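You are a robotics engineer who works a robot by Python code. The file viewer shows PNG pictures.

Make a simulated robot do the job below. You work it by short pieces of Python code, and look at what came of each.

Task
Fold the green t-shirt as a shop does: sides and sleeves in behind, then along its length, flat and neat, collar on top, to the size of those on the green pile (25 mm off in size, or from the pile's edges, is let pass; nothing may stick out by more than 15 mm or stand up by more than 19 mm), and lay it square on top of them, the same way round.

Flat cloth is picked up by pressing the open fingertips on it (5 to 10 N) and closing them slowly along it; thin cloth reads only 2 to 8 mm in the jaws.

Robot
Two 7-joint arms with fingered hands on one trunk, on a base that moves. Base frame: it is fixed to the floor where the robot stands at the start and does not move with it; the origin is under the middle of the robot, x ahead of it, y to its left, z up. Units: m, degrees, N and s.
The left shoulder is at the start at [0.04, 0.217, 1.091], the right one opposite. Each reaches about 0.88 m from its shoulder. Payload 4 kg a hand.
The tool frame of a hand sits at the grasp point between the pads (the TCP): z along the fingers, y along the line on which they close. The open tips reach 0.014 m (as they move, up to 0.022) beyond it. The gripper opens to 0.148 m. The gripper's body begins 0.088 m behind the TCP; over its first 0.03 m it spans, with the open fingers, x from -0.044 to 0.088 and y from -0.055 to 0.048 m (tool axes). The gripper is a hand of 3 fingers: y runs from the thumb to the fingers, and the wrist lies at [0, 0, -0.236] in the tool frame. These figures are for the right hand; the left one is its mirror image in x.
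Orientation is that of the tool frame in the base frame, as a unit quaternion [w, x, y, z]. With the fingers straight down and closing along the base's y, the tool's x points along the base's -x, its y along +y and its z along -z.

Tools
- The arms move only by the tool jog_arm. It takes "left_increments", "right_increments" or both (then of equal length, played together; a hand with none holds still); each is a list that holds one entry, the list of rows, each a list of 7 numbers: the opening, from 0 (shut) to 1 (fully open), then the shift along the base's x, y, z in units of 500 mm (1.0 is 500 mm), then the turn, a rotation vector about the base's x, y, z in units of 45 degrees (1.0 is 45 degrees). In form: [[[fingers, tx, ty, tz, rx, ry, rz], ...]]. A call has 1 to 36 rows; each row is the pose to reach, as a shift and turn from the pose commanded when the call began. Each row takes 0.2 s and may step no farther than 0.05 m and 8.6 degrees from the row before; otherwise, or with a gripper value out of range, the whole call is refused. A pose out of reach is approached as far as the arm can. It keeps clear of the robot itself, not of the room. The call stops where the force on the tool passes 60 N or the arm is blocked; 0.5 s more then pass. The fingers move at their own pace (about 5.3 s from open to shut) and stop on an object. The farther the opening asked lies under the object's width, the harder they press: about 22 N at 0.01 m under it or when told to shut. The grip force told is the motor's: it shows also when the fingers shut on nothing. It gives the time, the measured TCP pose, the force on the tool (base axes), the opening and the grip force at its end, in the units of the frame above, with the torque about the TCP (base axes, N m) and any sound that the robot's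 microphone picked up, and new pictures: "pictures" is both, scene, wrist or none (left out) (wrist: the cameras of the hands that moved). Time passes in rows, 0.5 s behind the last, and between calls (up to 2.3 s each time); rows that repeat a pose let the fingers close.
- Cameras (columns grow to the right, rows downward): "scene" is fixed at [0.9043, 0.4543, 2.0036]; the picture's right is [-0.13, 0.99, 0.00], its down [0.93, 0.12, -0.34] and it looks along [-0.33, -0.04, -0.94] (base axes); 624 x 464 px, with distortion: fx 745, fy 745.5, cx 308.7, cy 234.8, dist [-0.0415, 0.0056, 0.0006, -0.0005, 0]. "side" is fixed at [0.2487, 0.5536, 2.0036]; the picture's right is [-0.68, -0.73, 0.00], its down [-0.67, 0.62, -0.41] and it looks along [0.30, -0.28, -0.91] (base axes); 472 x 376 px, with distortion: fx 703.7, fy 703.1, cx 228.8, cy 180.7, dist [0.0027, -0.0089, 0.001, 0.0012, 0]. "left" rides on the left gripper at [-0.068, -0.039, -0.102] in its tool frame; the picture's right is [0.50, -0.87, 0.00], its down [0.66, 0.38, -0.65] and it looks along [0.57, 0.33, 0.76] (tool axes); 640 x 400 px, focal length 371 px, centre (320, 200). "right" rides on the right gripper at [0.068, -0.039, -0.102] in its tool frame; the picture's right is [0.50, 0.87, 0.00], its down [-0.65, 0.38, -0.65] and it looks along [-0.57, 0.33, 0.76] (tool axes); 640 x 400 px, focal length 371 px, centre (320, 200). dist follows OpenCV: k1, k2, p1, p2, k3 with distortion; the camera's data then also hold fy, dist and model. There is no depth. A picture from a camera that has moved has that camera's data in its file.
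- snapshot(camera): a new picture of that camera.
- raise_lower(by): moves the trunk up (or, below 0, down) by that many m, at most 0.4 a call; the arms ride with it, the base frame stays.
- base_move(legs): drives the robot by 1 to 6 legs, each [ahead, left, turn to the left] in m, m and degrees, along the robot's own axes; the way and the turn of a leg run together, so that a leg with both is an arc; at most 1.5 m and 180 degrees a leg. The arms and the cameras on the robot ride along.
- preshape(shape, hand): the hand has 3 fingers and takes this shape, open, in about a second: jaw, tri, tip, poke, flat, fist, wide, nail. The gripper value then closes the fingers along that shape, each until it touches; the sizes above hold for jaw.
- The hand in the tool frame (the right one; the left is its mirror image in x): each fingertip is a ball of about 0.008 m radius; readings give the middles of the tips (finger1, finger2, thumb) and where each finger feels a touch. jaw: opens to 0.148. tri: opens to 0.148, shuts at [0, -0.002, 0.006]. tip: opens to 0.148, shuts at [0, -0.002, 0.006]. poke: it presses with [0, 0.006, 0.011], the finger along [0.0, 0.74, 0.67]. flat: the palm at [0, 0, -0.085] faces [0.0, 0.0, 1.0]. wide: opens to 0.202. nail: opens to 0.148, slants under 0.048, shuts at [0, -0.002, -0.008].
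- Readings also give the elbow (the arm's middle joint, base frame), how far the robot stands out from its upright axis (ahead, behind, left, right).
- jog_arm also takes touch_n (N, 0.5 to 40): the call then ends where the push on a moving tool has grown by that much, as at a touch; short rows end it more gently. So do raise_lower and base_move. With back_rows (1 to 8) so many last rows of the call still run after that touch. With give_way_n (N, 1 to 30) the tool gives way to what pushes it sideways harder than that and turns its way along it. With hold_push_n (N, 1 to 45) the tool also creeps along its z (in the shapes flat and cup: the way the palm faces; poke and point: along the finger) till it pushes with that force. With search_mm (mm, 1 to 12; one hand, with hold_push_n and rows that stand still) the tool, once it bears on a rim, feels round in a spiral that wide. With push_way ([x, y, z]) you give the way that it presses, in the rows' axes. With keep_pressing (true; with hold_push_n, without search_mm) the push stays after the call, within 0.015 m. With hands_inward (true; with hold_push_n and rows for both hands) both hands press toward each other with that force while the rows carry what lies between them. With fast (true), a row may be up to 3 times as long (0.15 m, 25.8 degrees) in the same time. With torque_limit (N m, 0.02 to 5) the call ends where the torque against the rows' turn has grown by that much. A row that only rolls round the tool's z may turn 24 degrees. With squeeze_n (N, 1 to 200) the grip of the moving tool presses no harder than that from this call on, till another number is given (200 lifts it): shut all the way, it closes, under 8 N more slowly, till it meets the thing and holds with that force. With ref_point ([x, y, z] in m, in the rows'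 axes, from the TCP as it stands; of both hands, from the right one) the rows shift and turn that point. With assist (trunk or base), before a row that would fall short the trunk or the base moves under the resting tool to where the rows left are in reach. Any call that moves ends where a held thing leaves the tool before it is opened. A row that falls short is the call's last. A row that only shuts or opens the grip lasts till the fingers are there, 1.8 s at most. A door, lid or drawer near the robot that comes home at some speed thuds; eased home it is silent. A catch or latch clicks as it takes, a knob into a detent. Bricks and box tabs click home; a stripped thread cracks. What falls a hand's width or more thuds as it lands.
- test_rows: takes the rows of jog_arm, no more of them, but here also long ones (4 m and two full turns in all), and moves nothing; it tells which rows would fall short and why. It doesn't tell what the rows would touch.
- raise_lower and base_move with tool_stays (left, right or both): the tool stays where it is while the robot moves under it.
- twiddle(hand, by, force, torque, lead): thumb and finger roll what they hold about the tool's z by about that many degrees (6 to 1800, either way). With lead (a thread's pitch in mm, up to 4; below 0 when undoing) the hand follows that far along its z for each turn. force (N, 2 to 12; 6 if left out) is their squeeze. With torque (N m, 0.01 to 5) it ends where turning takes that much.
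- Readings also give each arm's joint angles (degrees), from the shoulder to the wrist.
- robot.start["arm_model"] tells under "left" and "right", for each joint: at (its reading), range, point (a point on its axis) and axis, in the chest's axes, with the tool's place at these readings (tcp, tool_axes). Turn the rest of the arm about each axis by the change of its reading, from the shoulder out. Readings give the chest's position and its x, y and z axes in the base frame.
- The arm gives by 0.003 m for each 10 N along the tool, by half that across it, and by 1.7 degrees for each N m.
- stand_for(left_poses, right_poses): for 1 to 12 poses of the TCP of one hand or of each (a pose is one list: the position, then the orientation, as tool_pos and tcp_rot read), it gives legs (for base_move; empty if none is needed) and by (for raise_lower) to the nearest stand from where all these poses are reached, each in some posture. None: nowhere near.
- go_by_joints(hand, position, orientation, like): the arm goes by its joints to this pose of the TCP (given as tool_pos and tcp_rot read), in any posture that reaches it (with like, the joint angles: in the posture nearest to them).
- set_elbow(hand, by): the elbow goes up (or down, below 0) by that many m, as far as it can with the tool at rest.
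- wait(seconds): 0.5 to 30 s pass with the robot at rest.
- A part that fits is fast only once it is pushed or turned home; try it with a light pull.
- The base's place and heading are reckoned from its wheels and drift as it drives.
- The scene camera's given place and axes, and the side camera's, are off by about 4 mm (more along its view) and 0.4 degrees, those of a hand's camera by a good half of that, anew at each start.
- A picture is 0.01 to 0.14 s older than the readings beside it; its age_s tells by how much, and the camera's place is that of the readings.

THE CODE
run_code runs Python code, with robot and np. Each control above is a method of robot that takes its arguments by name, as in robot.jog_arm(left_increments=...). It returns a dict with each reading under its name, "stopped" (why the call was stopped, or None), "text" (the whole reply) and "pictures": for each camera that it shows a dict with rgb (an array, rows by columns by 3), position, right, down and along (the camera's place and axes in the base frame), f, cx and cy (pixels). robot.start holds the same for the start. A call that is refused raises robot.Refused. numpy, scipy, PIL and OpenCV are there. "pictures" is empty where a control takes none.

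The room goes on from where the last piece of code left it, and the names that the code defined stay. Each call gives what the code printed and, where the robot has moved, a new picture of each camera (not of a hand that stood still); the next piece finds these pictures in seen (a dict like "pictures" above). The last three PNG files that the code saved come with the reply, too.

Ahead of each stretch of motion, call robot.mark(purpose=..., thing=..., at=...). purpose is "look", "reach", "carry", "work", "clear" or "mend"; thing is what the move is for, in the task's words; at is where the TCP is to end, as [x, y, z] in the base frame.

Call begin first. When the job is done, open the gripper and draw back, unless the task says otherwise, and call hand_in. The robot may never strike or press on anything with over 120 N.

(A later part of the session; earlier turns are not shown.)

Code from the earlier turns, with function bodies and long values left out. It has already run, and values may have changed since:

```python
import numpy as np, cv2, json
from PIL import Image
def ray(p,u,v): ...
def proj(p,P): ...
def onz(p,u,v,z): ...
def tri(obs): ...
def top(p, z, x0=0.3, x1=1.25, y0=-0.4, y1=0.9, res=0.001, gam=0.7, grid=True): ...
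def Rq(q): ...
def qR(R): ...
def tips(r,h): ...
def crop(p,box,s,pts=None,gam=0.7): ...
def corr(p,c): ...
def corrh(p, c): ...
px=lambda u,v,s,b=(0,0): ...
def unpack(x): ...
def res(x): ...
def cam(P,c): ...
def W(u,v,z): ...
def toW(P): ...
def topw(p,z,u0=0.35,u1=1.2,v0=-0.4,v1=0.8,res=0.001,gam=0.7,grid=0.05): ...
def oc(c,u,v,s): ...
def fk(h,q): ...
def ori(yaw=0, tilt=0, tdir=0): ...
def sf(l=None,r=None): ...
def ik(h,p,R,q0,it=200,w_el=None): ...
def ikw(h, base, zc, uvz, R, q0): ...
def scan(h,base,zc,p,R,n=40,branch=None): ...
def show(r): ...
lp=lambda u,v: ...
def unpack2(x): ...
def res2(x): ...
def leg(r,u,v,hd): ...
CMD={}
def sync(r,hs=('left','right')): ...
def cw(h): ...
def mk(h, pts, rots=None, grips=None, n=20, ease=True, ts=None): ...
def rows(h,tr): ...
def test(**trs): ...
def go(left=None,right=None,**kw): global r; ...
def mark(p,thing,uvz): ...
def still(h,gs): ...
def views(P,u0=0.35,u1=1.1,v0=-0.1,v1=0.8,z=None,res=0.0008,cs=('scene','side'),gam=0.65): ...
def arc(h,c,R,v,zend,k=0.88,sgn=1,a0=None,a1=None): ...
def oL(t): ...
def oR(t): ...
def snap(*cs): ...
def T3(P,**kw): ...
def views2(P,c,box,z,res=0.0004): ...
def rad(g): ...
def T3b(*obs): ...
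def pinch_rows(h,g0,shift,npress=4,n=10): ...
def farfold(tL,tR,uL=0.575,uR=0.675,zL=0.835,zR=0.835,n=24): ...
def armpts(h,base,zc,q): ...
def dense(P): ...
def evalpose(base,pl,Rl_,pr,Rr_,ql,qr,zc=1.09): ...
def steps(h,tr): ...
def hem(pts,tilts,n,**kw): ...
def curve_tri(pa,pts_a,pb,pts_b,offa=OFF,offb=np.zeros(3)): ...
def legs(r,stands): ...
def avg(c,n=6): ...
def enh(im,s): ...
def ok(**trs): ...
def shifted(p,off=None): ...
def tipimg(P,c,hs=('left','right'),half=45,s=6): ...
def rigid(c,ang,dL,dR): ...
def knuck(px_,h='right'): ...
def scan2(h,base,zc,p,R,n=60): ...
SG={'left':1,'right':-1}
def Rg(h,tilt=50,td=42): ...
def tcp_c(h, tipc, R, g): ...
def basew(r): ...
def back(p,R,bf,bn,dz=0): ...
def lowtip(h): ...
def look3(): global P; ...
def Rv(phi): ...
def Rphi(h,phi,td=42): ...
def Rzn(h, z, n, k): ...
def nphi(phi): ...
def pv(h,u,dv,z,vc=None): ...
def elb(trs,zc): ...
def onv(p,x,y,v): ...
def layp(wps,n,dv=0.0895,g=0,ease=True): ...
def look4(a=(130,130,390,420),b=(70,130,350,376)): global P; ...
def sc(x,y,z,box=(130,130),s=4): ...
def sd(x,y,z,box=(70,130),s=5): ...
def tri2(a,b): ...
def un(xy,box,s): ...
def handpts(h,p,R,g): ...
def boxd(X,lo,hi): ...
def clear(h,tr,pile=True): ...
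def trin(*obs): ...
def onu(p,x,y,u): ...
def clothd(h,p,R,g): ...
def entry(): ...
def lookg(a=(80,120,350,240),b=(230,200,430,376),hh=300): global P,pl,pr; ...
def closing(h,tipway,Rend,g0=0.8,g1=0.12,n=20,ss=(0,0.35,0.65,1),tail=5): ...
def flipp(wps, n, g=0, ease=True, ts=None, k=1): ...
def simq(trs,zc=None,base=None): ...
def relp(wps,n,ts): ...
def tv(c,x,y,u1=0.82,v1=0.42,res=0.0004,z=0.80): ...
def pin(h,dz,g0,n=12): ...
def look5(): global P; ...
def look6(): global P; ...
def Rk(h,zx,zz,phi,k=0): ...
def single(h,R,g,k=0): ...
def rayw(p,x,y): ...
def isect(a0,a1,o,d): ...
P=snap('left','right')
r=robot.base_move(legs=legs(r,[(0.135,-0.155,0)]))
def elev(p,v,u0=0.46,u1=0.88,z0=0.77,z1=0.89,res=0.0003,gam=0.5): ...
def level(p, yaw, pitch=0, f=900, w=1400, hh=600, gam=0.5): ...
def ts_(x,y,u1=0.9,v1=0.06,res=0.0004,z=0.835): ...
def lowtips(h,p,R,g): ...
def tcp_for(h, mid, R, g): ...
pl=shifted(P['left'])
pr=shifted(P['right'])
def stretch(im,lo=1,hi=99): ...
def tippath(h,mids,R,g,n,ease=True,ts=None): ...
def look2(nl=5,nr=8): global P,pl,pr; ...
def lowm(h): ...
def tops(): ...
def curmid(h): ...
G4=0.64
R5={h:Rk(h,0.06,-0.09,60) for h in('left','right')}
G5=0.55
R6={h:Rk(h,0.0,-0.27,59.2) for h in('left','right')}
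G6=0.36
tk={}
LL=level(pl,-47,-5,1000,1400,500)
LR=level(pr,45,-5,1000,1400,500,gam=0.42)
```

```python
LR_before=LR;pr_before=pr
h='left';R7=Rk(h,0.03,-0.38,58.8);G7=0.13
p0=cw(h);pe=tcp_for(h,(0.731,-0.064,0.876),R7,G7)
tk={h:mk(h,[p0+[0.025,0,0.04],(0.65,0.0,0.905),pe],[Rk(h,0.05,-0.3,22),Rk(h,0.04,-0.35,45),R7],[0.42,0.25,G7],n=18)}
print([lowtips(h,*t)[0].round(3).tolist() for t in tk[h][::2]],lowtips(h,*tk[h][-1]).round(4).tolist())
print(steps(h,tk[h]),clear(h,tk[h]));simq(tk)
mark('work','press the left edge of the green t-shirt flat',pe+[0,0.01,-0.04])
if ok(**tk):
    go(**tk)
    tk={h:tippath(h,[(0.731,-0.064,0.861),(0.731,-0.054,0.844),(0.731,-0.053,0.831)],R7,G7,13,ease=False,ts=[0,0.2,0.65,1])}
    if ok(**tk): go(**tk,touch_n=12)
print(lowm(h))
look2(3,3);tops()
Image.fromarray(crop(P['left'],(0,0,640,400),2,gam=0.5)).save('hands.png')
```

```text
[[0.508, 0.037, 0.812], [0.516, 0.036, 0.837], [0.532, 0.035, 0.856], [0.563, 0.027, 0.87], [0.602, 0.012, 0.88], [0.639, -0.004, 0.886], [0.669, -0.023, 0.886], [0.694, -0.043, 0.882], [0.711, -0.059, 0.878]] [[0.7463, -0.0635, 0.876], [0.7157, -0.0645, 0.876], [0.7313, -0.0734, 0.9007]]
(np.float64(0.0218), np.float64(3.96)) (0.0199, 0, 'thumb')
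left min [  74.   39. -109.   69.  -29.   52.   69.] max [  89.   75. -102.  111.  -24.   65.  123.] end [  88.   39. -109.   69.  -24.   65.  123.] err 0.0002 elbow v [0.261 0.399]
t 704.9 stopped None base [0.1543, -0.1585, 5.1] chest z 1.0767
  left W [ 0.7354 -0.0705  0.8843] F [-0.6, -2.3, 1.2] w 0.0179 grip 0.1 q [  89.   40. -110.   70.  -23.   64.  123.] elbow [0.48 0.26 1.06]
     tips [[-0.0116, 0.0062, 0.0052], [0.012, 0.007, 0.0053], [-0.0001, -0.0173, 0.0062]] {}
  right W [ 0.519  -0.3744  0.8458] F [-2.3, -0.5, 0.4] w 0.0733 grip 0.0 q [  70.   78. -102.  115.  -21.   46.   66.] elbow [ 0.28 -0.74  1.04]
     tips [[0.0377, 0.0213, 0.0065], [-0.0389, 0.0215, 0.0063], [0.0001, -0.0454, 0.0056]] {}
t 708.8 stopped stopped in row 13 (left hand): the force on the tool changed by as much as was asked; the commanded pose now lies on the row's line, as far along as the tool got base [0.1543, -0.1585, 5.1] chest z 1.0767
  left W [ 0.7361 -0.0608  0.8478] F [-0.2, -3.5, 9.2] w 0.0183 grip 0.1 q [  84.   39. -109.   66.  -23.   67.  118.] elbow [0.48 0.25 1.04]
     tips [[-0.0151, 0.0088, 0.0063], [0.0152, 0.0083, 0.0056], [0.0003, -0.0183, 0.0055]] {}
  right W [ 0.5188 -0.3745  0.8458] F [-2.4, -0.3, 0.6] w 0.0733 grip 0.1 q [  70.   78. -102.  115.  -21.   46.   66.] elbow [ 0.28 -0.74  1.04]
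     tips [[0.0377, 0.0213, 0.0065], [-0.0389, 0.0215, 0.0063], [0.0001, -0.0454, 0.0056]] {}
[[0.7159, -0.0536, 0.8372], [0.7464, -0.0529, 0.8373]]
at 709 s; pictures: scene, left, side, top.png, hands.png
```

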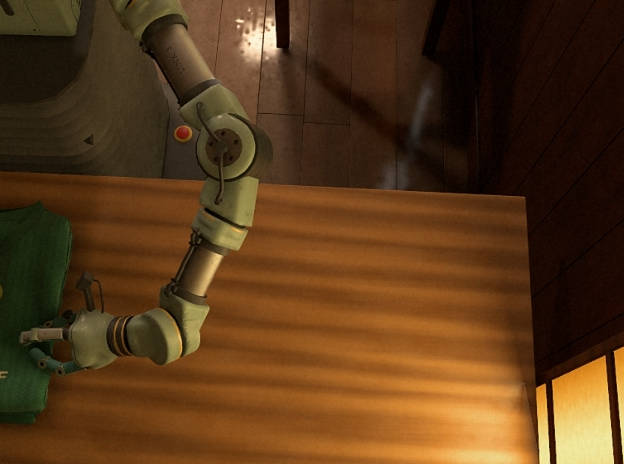

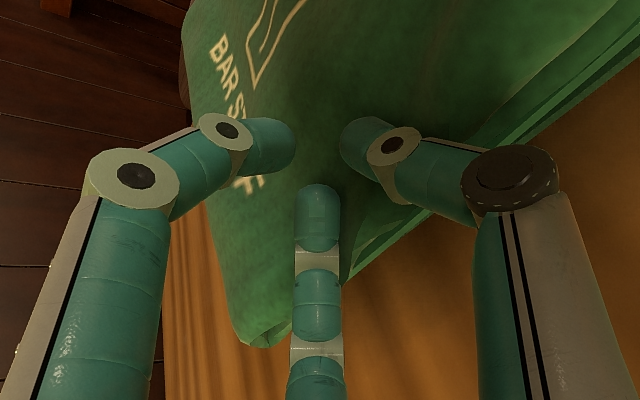

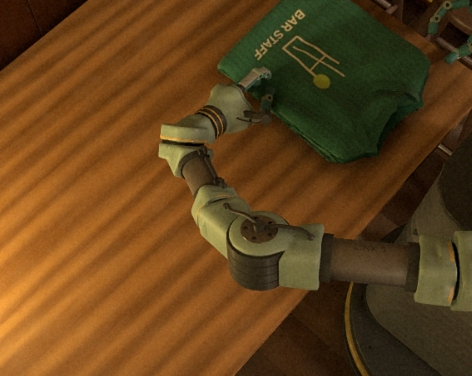

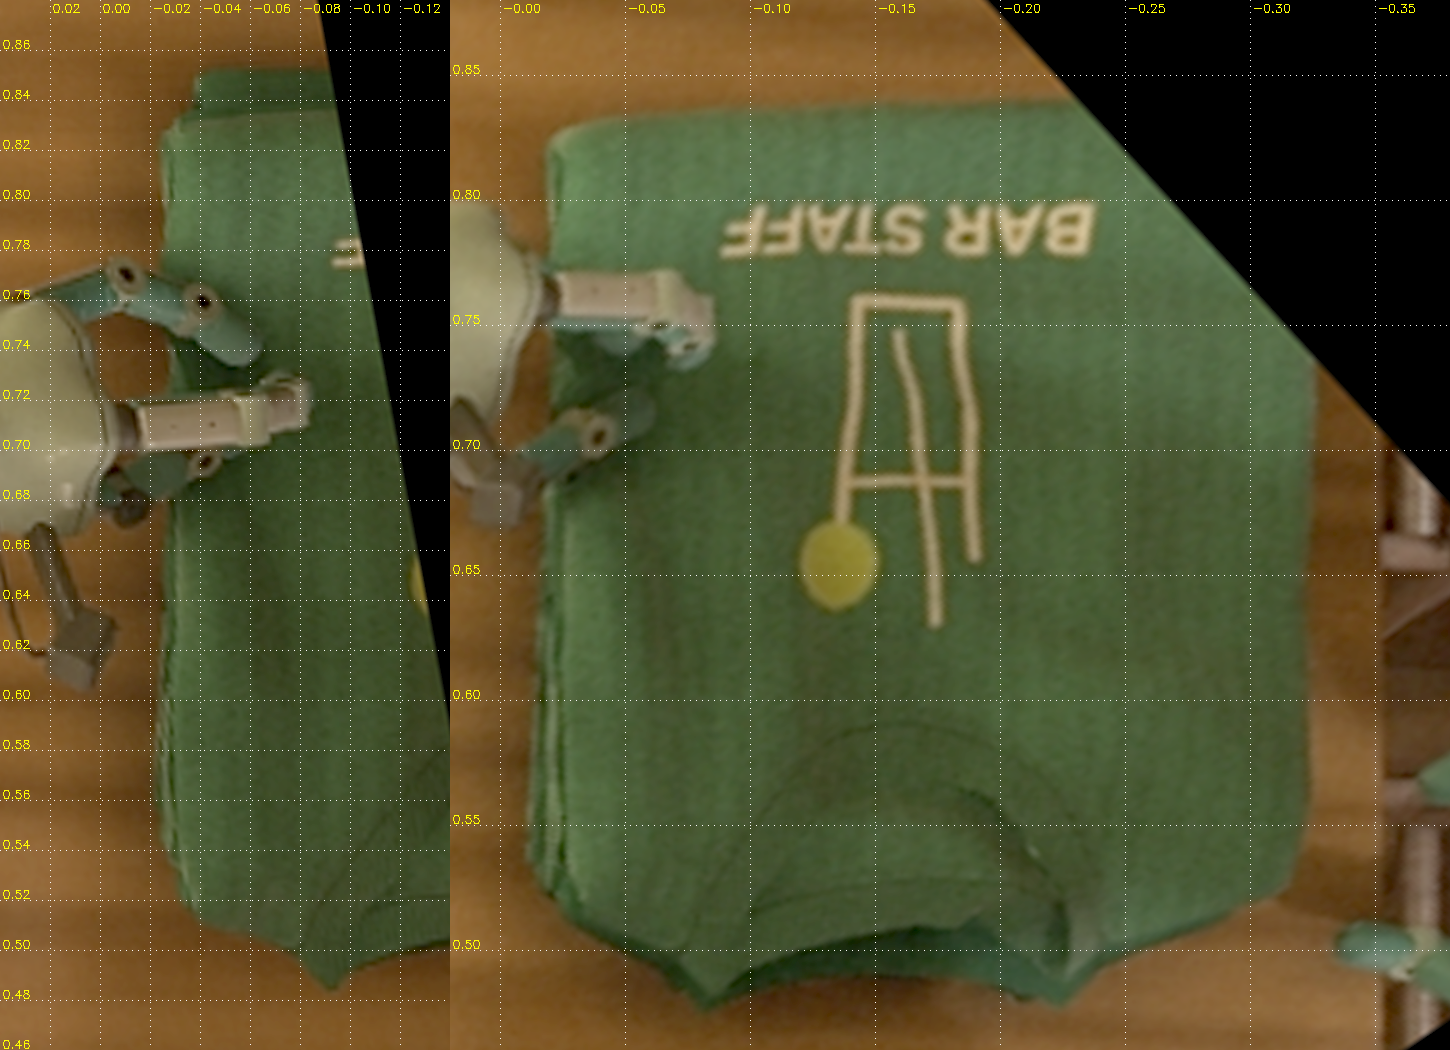

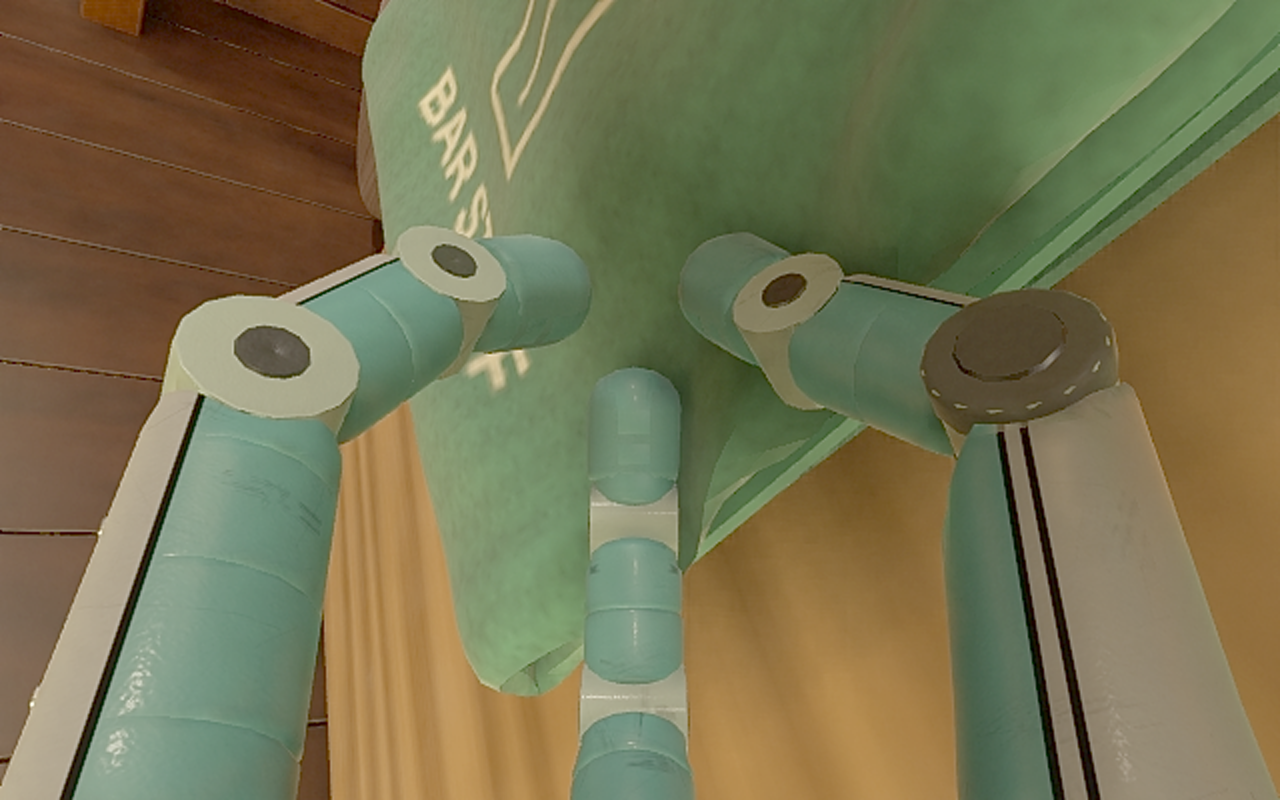

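```python
sync(r,['left']);CMD['left'][2]=G7
h='left';p0=cw(h)
tk={h:mk(h,[p0+[0,0.003,0.035],p0+[-0.03,0.055,0.055]],[R7,R7],[G7,0.35],n=12)}
mark('clear','green t-shirt on the pile',tk[h][-1][0])
if ok(**tk): go(**tk)
look2(4,14);tops()
def sil(p): return elev(p,-0.04,0.45,0.95,0.82,0.88,0.00036,0.45)
Image.fromarray(np.vstack([sil(pr_before),sil(pr),elev(pr,-0.31,0.45,0.95,0.78,0.87,0.00036,0.42)])).save('elev.png')
Image.fromarray(crop(P['left'],(0,0,640,400),2,gam=0.5)).save('hands.png')
```

```text
t 711.7 stopped None base [0.1543, -0.1585, 5.1] chest z 1.0767
  left W [ 0.7053 -0.0048  0.8994] F [-0.2, -2.4, 1.6] w 0.0491 grip 0.1 q [  91.   49. -111.   76.  -27.   69.  121.] elbow [0.44 0.3  1.07]
     tips [[-0.0299, 0.0169, 0.0064], [0.0294, 0.0165, 0.007], [-0.0005, -0.0344, 0.0058]] {}
  right W [ 0.5187 -0.374   0.846 ] F [-2.4, -0.4, 0.7] w 0.0733 grip 0.0 q [  70.   78. -102.  115.  -21.   46.   66.] elbow [ 0.28 -0.74  1.04]
     tips [[0.0377, 0.0213, 0.0065], [-0.0389, 0.0215, 0.0063], [0.0001, -0.0454, 0.0056]] {}
at 712 s; pictures: scene, left, side, top.png, elev.png, hands.png
```

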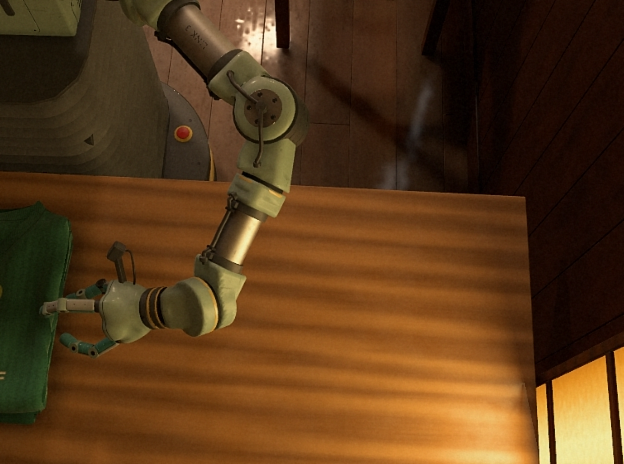

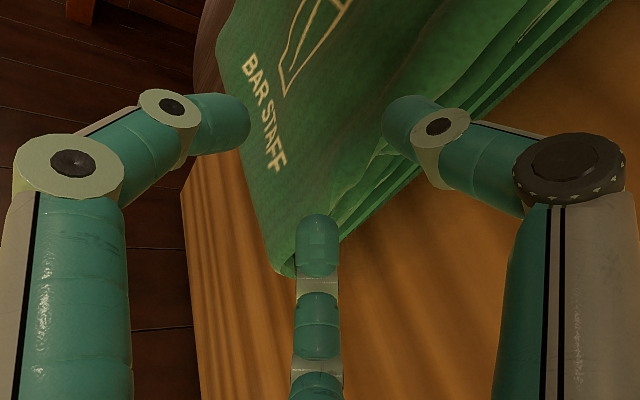

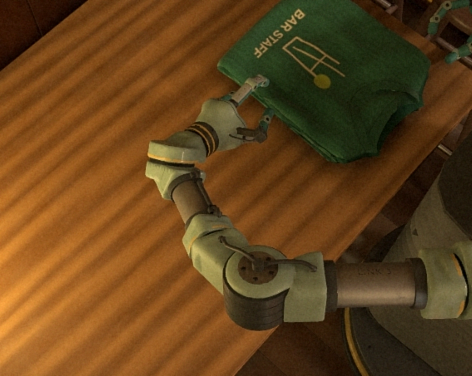

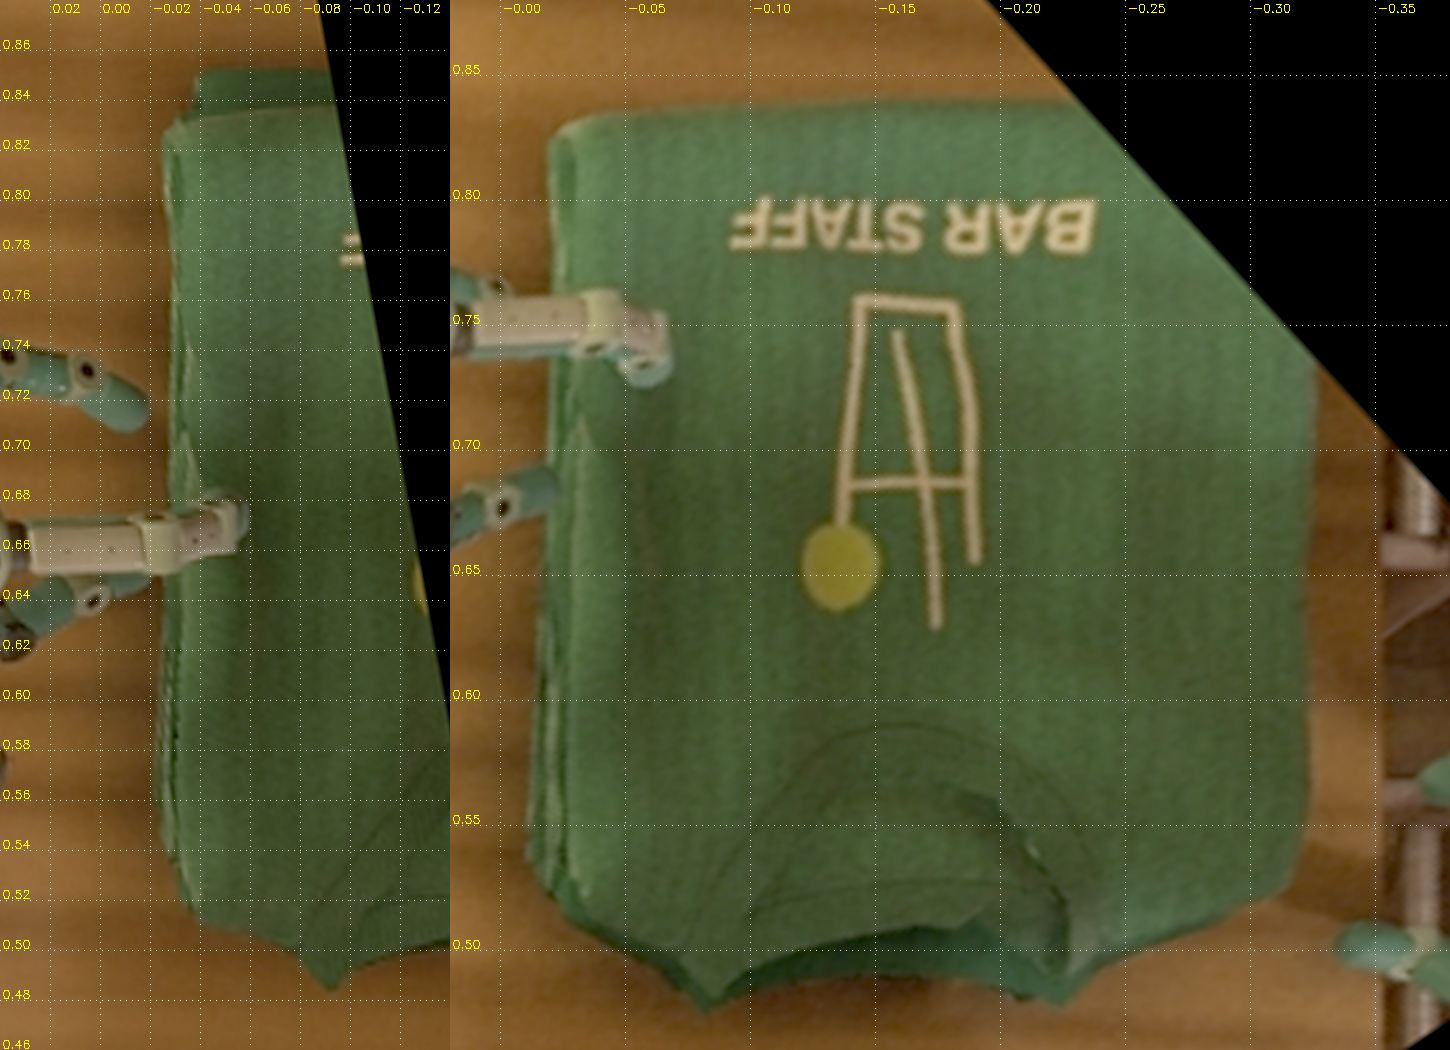

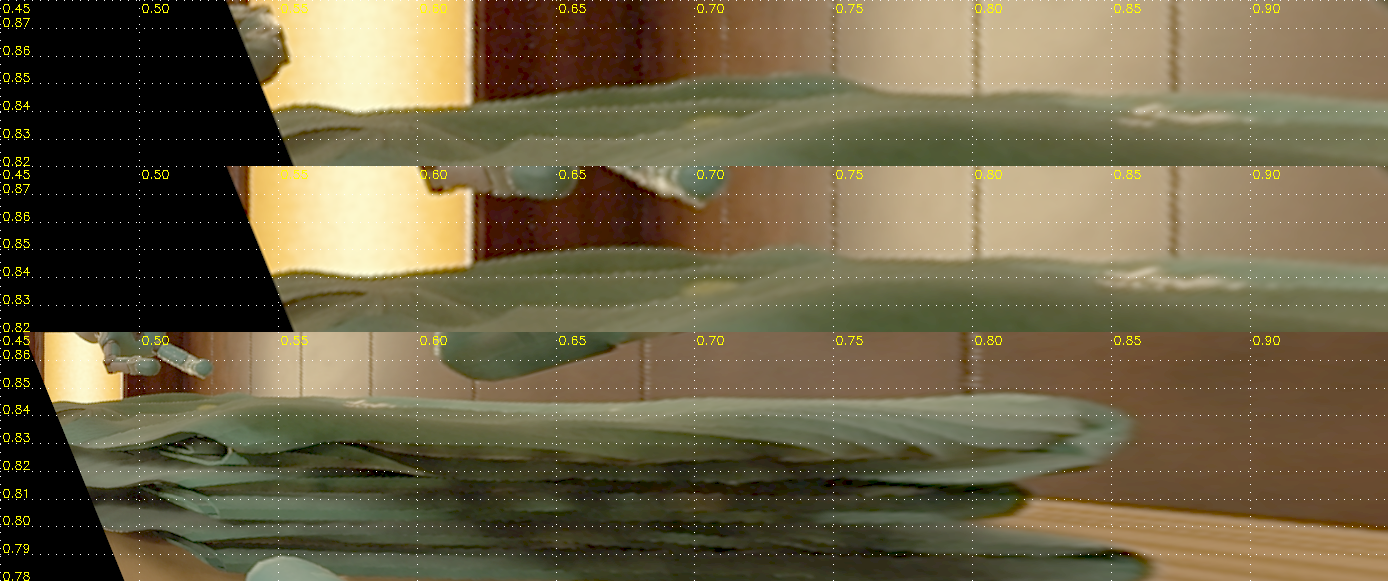

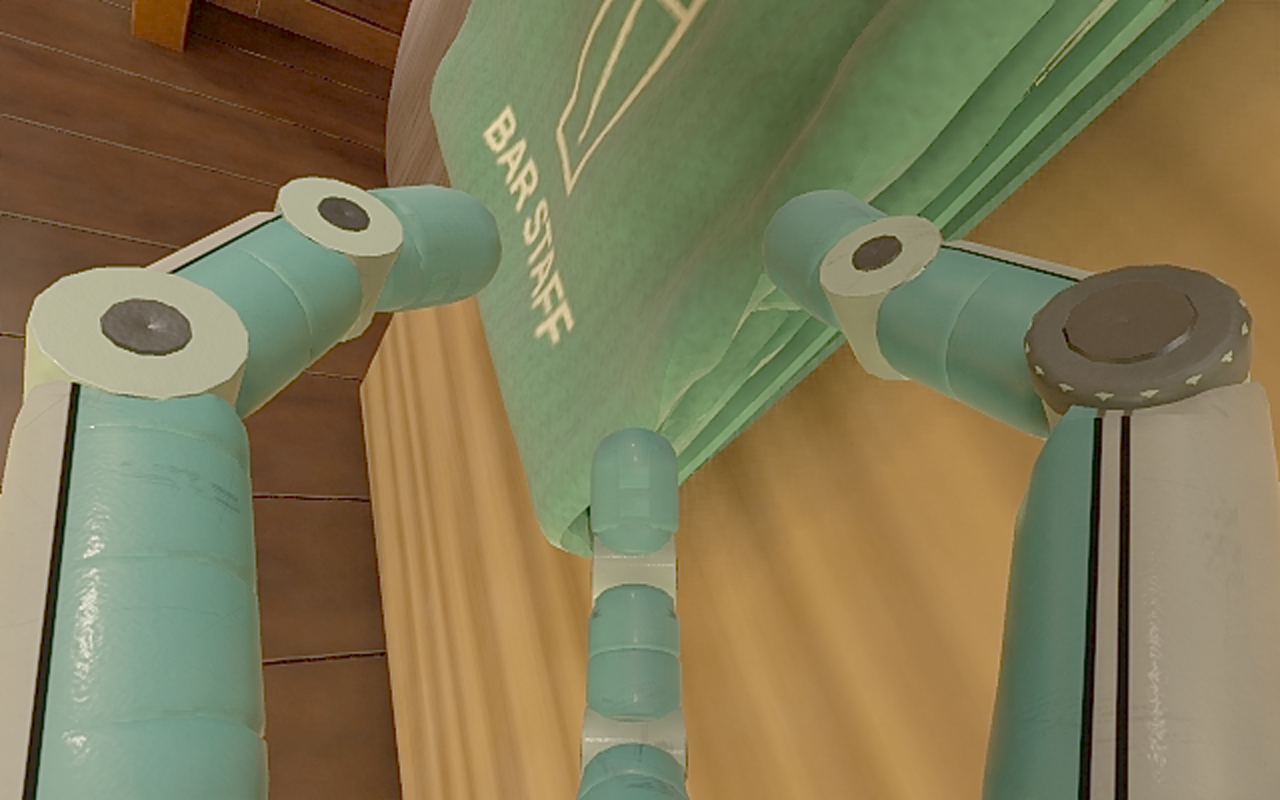

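```python
R8=Rk('left',0.03,-0.27,59.2);G8=0.24
pe=tcp_for('left',(0.704,-0.06,0.872),R8,G8);p0=cw('left')
tk={'left':mk('left',[(p0+pe)/2+[0,0,0.004],pe],[None,R8],[0.28,G8],n=14)}
tk['left']=mk('left',[pe],[R8],[G8],n=14)
print(lowtips('left',*tk['left'][-1]).round(4).tolist(),steps('left',tk['left']),clear('left',tk['left']))
mark('work','press the left edge of the green t-shirt flat',pe+[0,0.004,-0.035])
tl=mk('left',[pe],[R8],[G8],n=8)
if ok(left=tl):
    go(left=tl)
    tl=tippath('left',[(0.704,-0.06,0.86),(0.704,-0.056,0.845),(0.704,-0.056,0.831)],R8,G8,12,ease=False,ts=[0,0.2,0.6,1])
    if ok(left=tl): go(left=tl,touch_n=16)
print(lowm('left'))
sync(r,['left']);CMD['left'][2]=G8;p0=cw('left')
tl=mk('left',[p0+[0,0.003,0.035],p0+[-0.03,0.05,0.055]],[R8,R8],[G8,0.4],n=12)
mark('clear','green t-shirt on the pile',tl[-1][0])
if ok(left=tl): go(left=tl)
pr_mid=pr
look2(4,14);tops()
Image.fromarray(np.vstack([sil(pr_before),sil(pr_mid),sil(pr),elev(pr,-0.31,0.45,0.95,0.78,0.87,0.00036,0.42)])).save('elev.png')
Image.fromarray(crop(P['left'],(0,0,640,400),2,gam=0.5)).save('hands.png')
```

```text
[[0.6817, -0.0606, 0.8719], [0.7263, -0.0594, 0.8721], [0.7041, -0.0701, 0.9093]] (np.float64(0.006), np.float64(0.54)) (0.0479, 13, 'thumb')
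t 713.8 stopped None base [0.1543, -0.1585, 5.1] chest z 1.0767
  left W [ 0.7077 -0.0657  0.8831] F [-0.4, -2.7, 1.8] w 0.0335 grip 0.0 q [  85.   44. -106.   78.  -20.   61.  120.] elbow [0.46 0.28 1.04]
     tips [[-0.0223, 0.0133, 0.0067], [0.023, 0.0129, 0.0058], [-0.0009, -0.0263, 0.0063]] {}
  right W [ 0.5188 -0.3742  0.846 ] F [-2.2, -0.4, 0.4] w 0.0733 grip 0.0 q [  70.   78. -102.  115.  -21.   46.   66.] elbow [ 0.28 -0.74  1.04]
     tips [[0.0377, 0.0213, 0.0065], [-0.0389, 0.0215, 0.0063], [0.0001, -0.0454, 0.0056]] {}
t 716.9 stopped None base [0.1543, -0.1585, 5.1] chest z 1.0768
  left W [ 0.7082 -0.0622  0.8482] F [-1.0, -2.2, 14.7] w 0.0355 grip 0.0 q [  80.   43. -105.   74.  -20.   63.  115.] elbow [0.46 0.27 1.02]
     tips [[-0.0223, 0.0133, 0.0067], [0.0184, 0.0149, 0.0059], [0.0004, -0.0246, 0.005]] {}
  right W [ 0.5183 -0.3745  0.846 ] F [-2.2, -0.6, 0.7] w 0.0733 grip 0.0 q [  70.   78. -102.  115.  -21.   46.   66.] elbow [ 0.28 -0.74  1.04]
     tips [[0.0377, 0.0213, 0.0065], [-0.0389, 0.0215, 0.0063], [0.0001, -0.0454, 0.0056]] {}
[[0.6827, -0.0549, 0.8346], [0.7259, -0.0554, 0.8386]]
t 720.1 stopped None base [0.1543, -0.1585, 5.1] chest z 1.0767
  left W [ 0.6775 -0.012   0.8965] F [-0.8, -2.8, 1.2] w 0.0581 grip 0.1 q [  86.   53. -107.   82.  -23.   66.  118.] elbow [0.43 0.32 1.05]
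     tips [[-0.0313, 0.0195, 0.0063], [0.0327, 0.0195, 0.006], [0.0, -0.0384, 0.0059]] {}
  right W [ 0.5189 -0.374   0.8461] F [-2.3, -0.4, 0.4] w 0.0733 grip 0.0 q [  70.   78. -102.  115.  -21.   46.   66.] elbow [ 0.28 -0.74  1.04]
     tips [[0.0377, 0.0213, 0.0065], [-0.0389, 0.0215, 0.0063], [0.0001, -0.0454, 0.0056]] {}
at 720 s; pictures: scene, left, side, top.png, elev.png, hands.png
```

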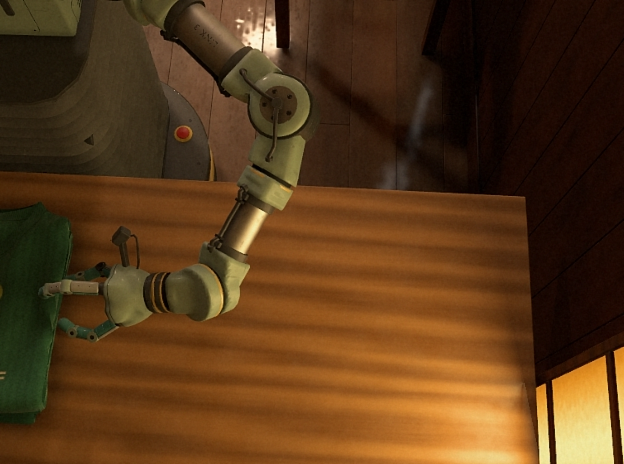

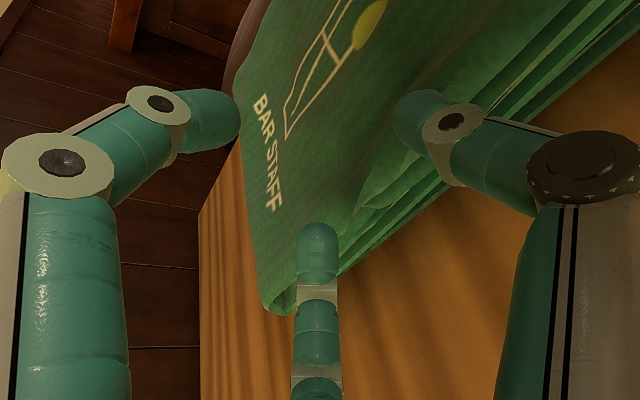

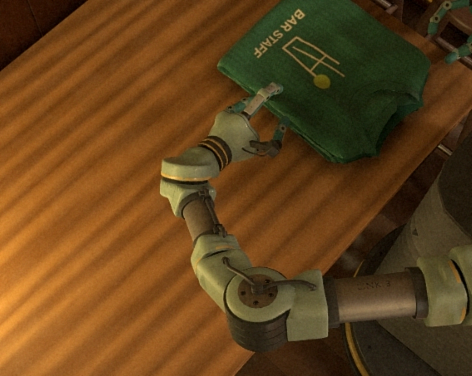

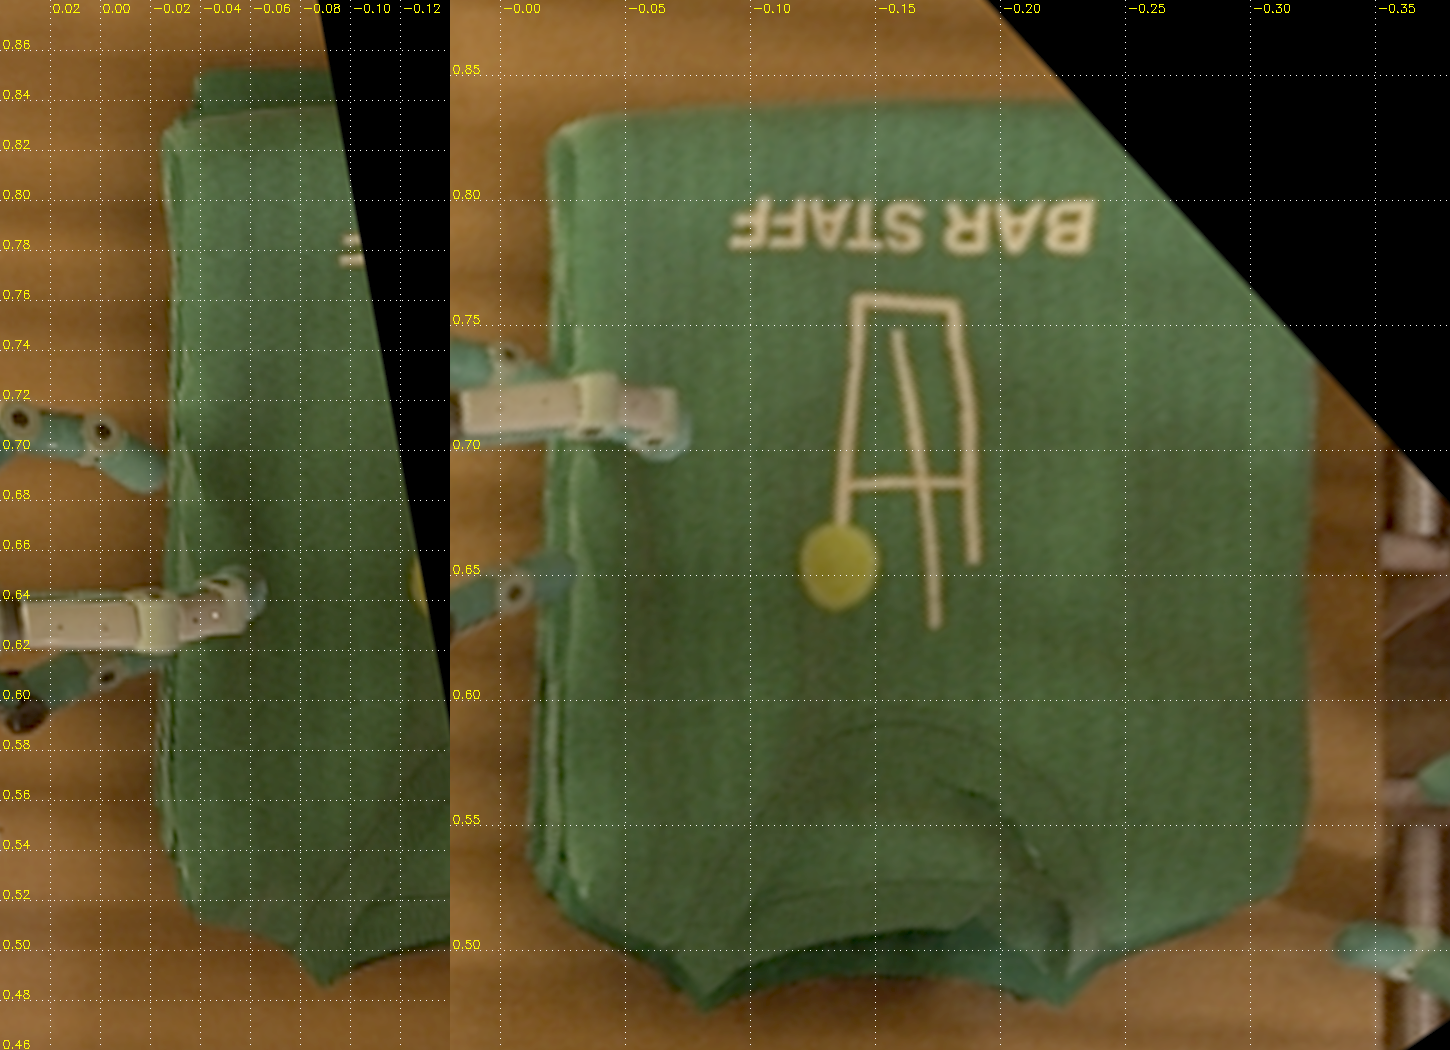

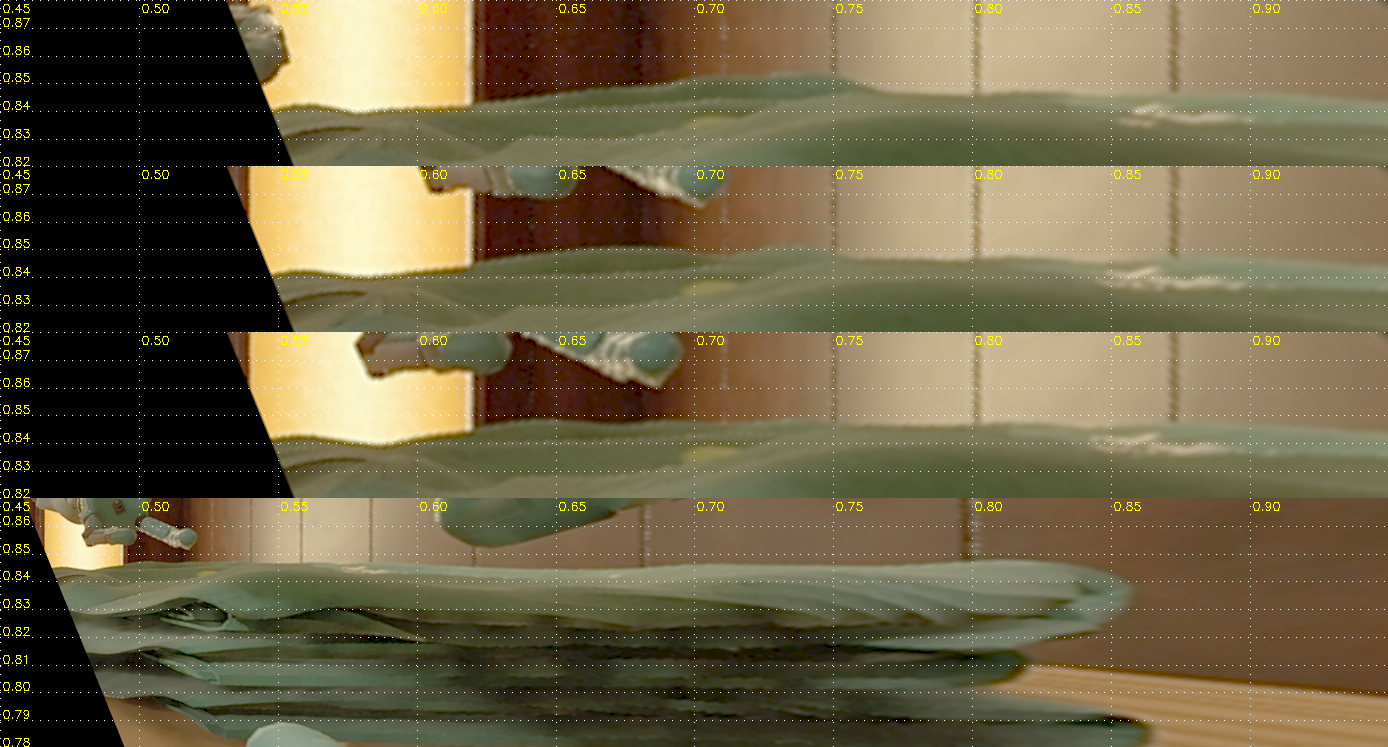

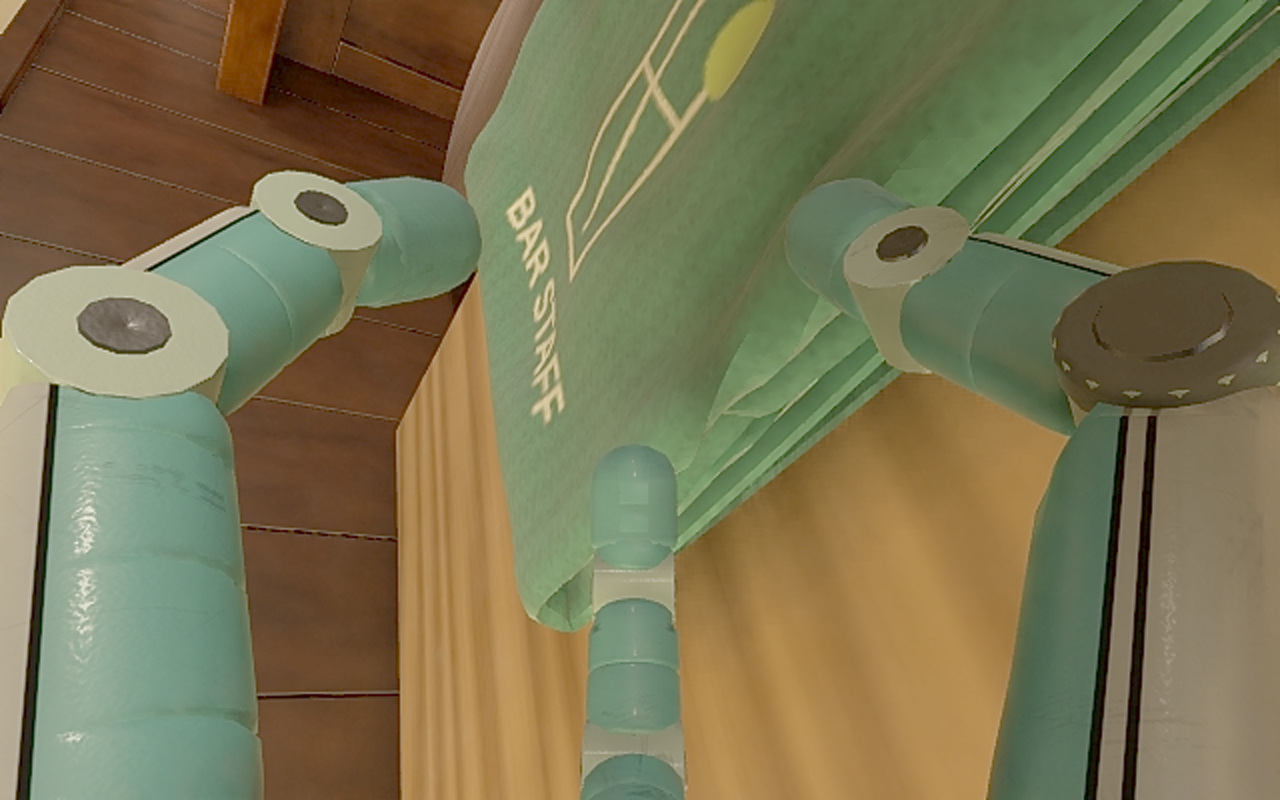

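```python
R9={h:Rk(h,0.1,-1.0,66) for h in('left','right')}
tk={}
p0=cw('left');tk['left']=mk('left',[(0.61,-0.025,0.95),(0.52,-0.055,0.985)],[Rk('left',0.06,-0.6,62),R9['left']],[0.7,1.0],n=20)
p0=cw('right');tk['right']=mk('right',[p0+[0,0,0.07],(0.52,-0.292,0.985)],[Rk('right',0.13,-0.5,32),R9['right']],[0.7,1.0],n=20)
print([steps(h,tk[h]) for h in tk],[clear(h,tk[h]) for h in tk]);simq(tk)
for h in tk: print(h,[lowtips(h,*t)[0].round(3).tolist() for t in tk[h][::2]])
mark('clear','green t-shirt on the pile',tk['left'][-1][0])
if ok(**tk): go(**tk)
look2(6,12);print(toW(pl['position']),toW(pr['position']))
Image.fromarray(np.hstack([topw(pl,0.828,0.46,0.88,-0.2,0.02,0.0004,0.5,0.02),topw(pr,0.828,0.46,0.88,-0.38,-0.14,0.0004,0.42,0.02)])).save('down.png');tops()
```

```text
[(np.float64(0.0119), np.float64(2.42)), (np.float64(0.011), np.float64(4.38))] [(0.0676, 0, 'thumb'), (0.0154, 0, 'thumb')]
left min [  87.   46. -147.   83.  -40.   31.  120.] max [ 142.   57. -107.  126.  -23.   65.  172.] end [ 142.   46. -147.  126.  -25.   32.  172.] err 0.0149 elbow v [0.306 0.347]
right min [  72.   51. -147.  115.  -63.   37.   69.] max [ 143.   81. -102.  129.  -23.   51.  172.] end [ 143.   51. -147.  125.  -32.   39.  172.] err 0.0189 elbow v [-0.736 -0.653]
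left [[0.637, -0.005, 0.886], [0.698, -0.005, 0.892], [0.688, -0.007, 0.9], [0.675, -0.008, 0.909], [0.66, -0.01, 0.917], [0.643, -0.012, 0.925], [0.626, -0.014, 0.932], [0.609, -0.015, 0.937], [0.595, -0.016, 0.941], [0.584, -0.017, 0.944]]
right [[0.505, -0.369, 0.807], [0.501, -0.37, 0.819], [0.495, -0.372, 0.835], [0.488, -0.374, 0.854], [0.479, -0.376, 0.873], [0.469, -0.371, 0.893], [0.46, -0.358, 0.913], [0.453, -0.339, 0.931], [0.582, -0.341, 0.941], [0.581, -0.333, 0.944]]
left hand would fall short: row 18, 19, 20 (row 18: joint 3, 7 at its end (1 is at the shoulder); short by 0.007 m and 1.0 degrees; another posture of the arm reaches the last pose; with assist the robot looks for a place from which the rows are in reach)
right hand would fall short: row 17, 18, 19, 20 (row 17: joint 3, 7 at its end (1 is at the shoulder); short by 0.006 m and 2.0 degrees; another posture of the arm reaches the last pose; with assist the robot looks for a place from which the rows are in reach)
left fingertips at the last pose, as now bent (base frame): [[0.539, -0.048, 1.0], [0.554, -0.002, 0.958], [0.491, -0.021, 0.965]]
right fingertips at the last pose, as now bent (base frame): [[0.555, -0.222, 1.009], [0.582, -0.273, 0.958], [0.505, -0.262, 0.967]]
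[0.6017 0.0844 0.9623] [ 0.4256 -0.4573  0.8467]
at 720 s; pictures: scene, side, down.png, top.png
```

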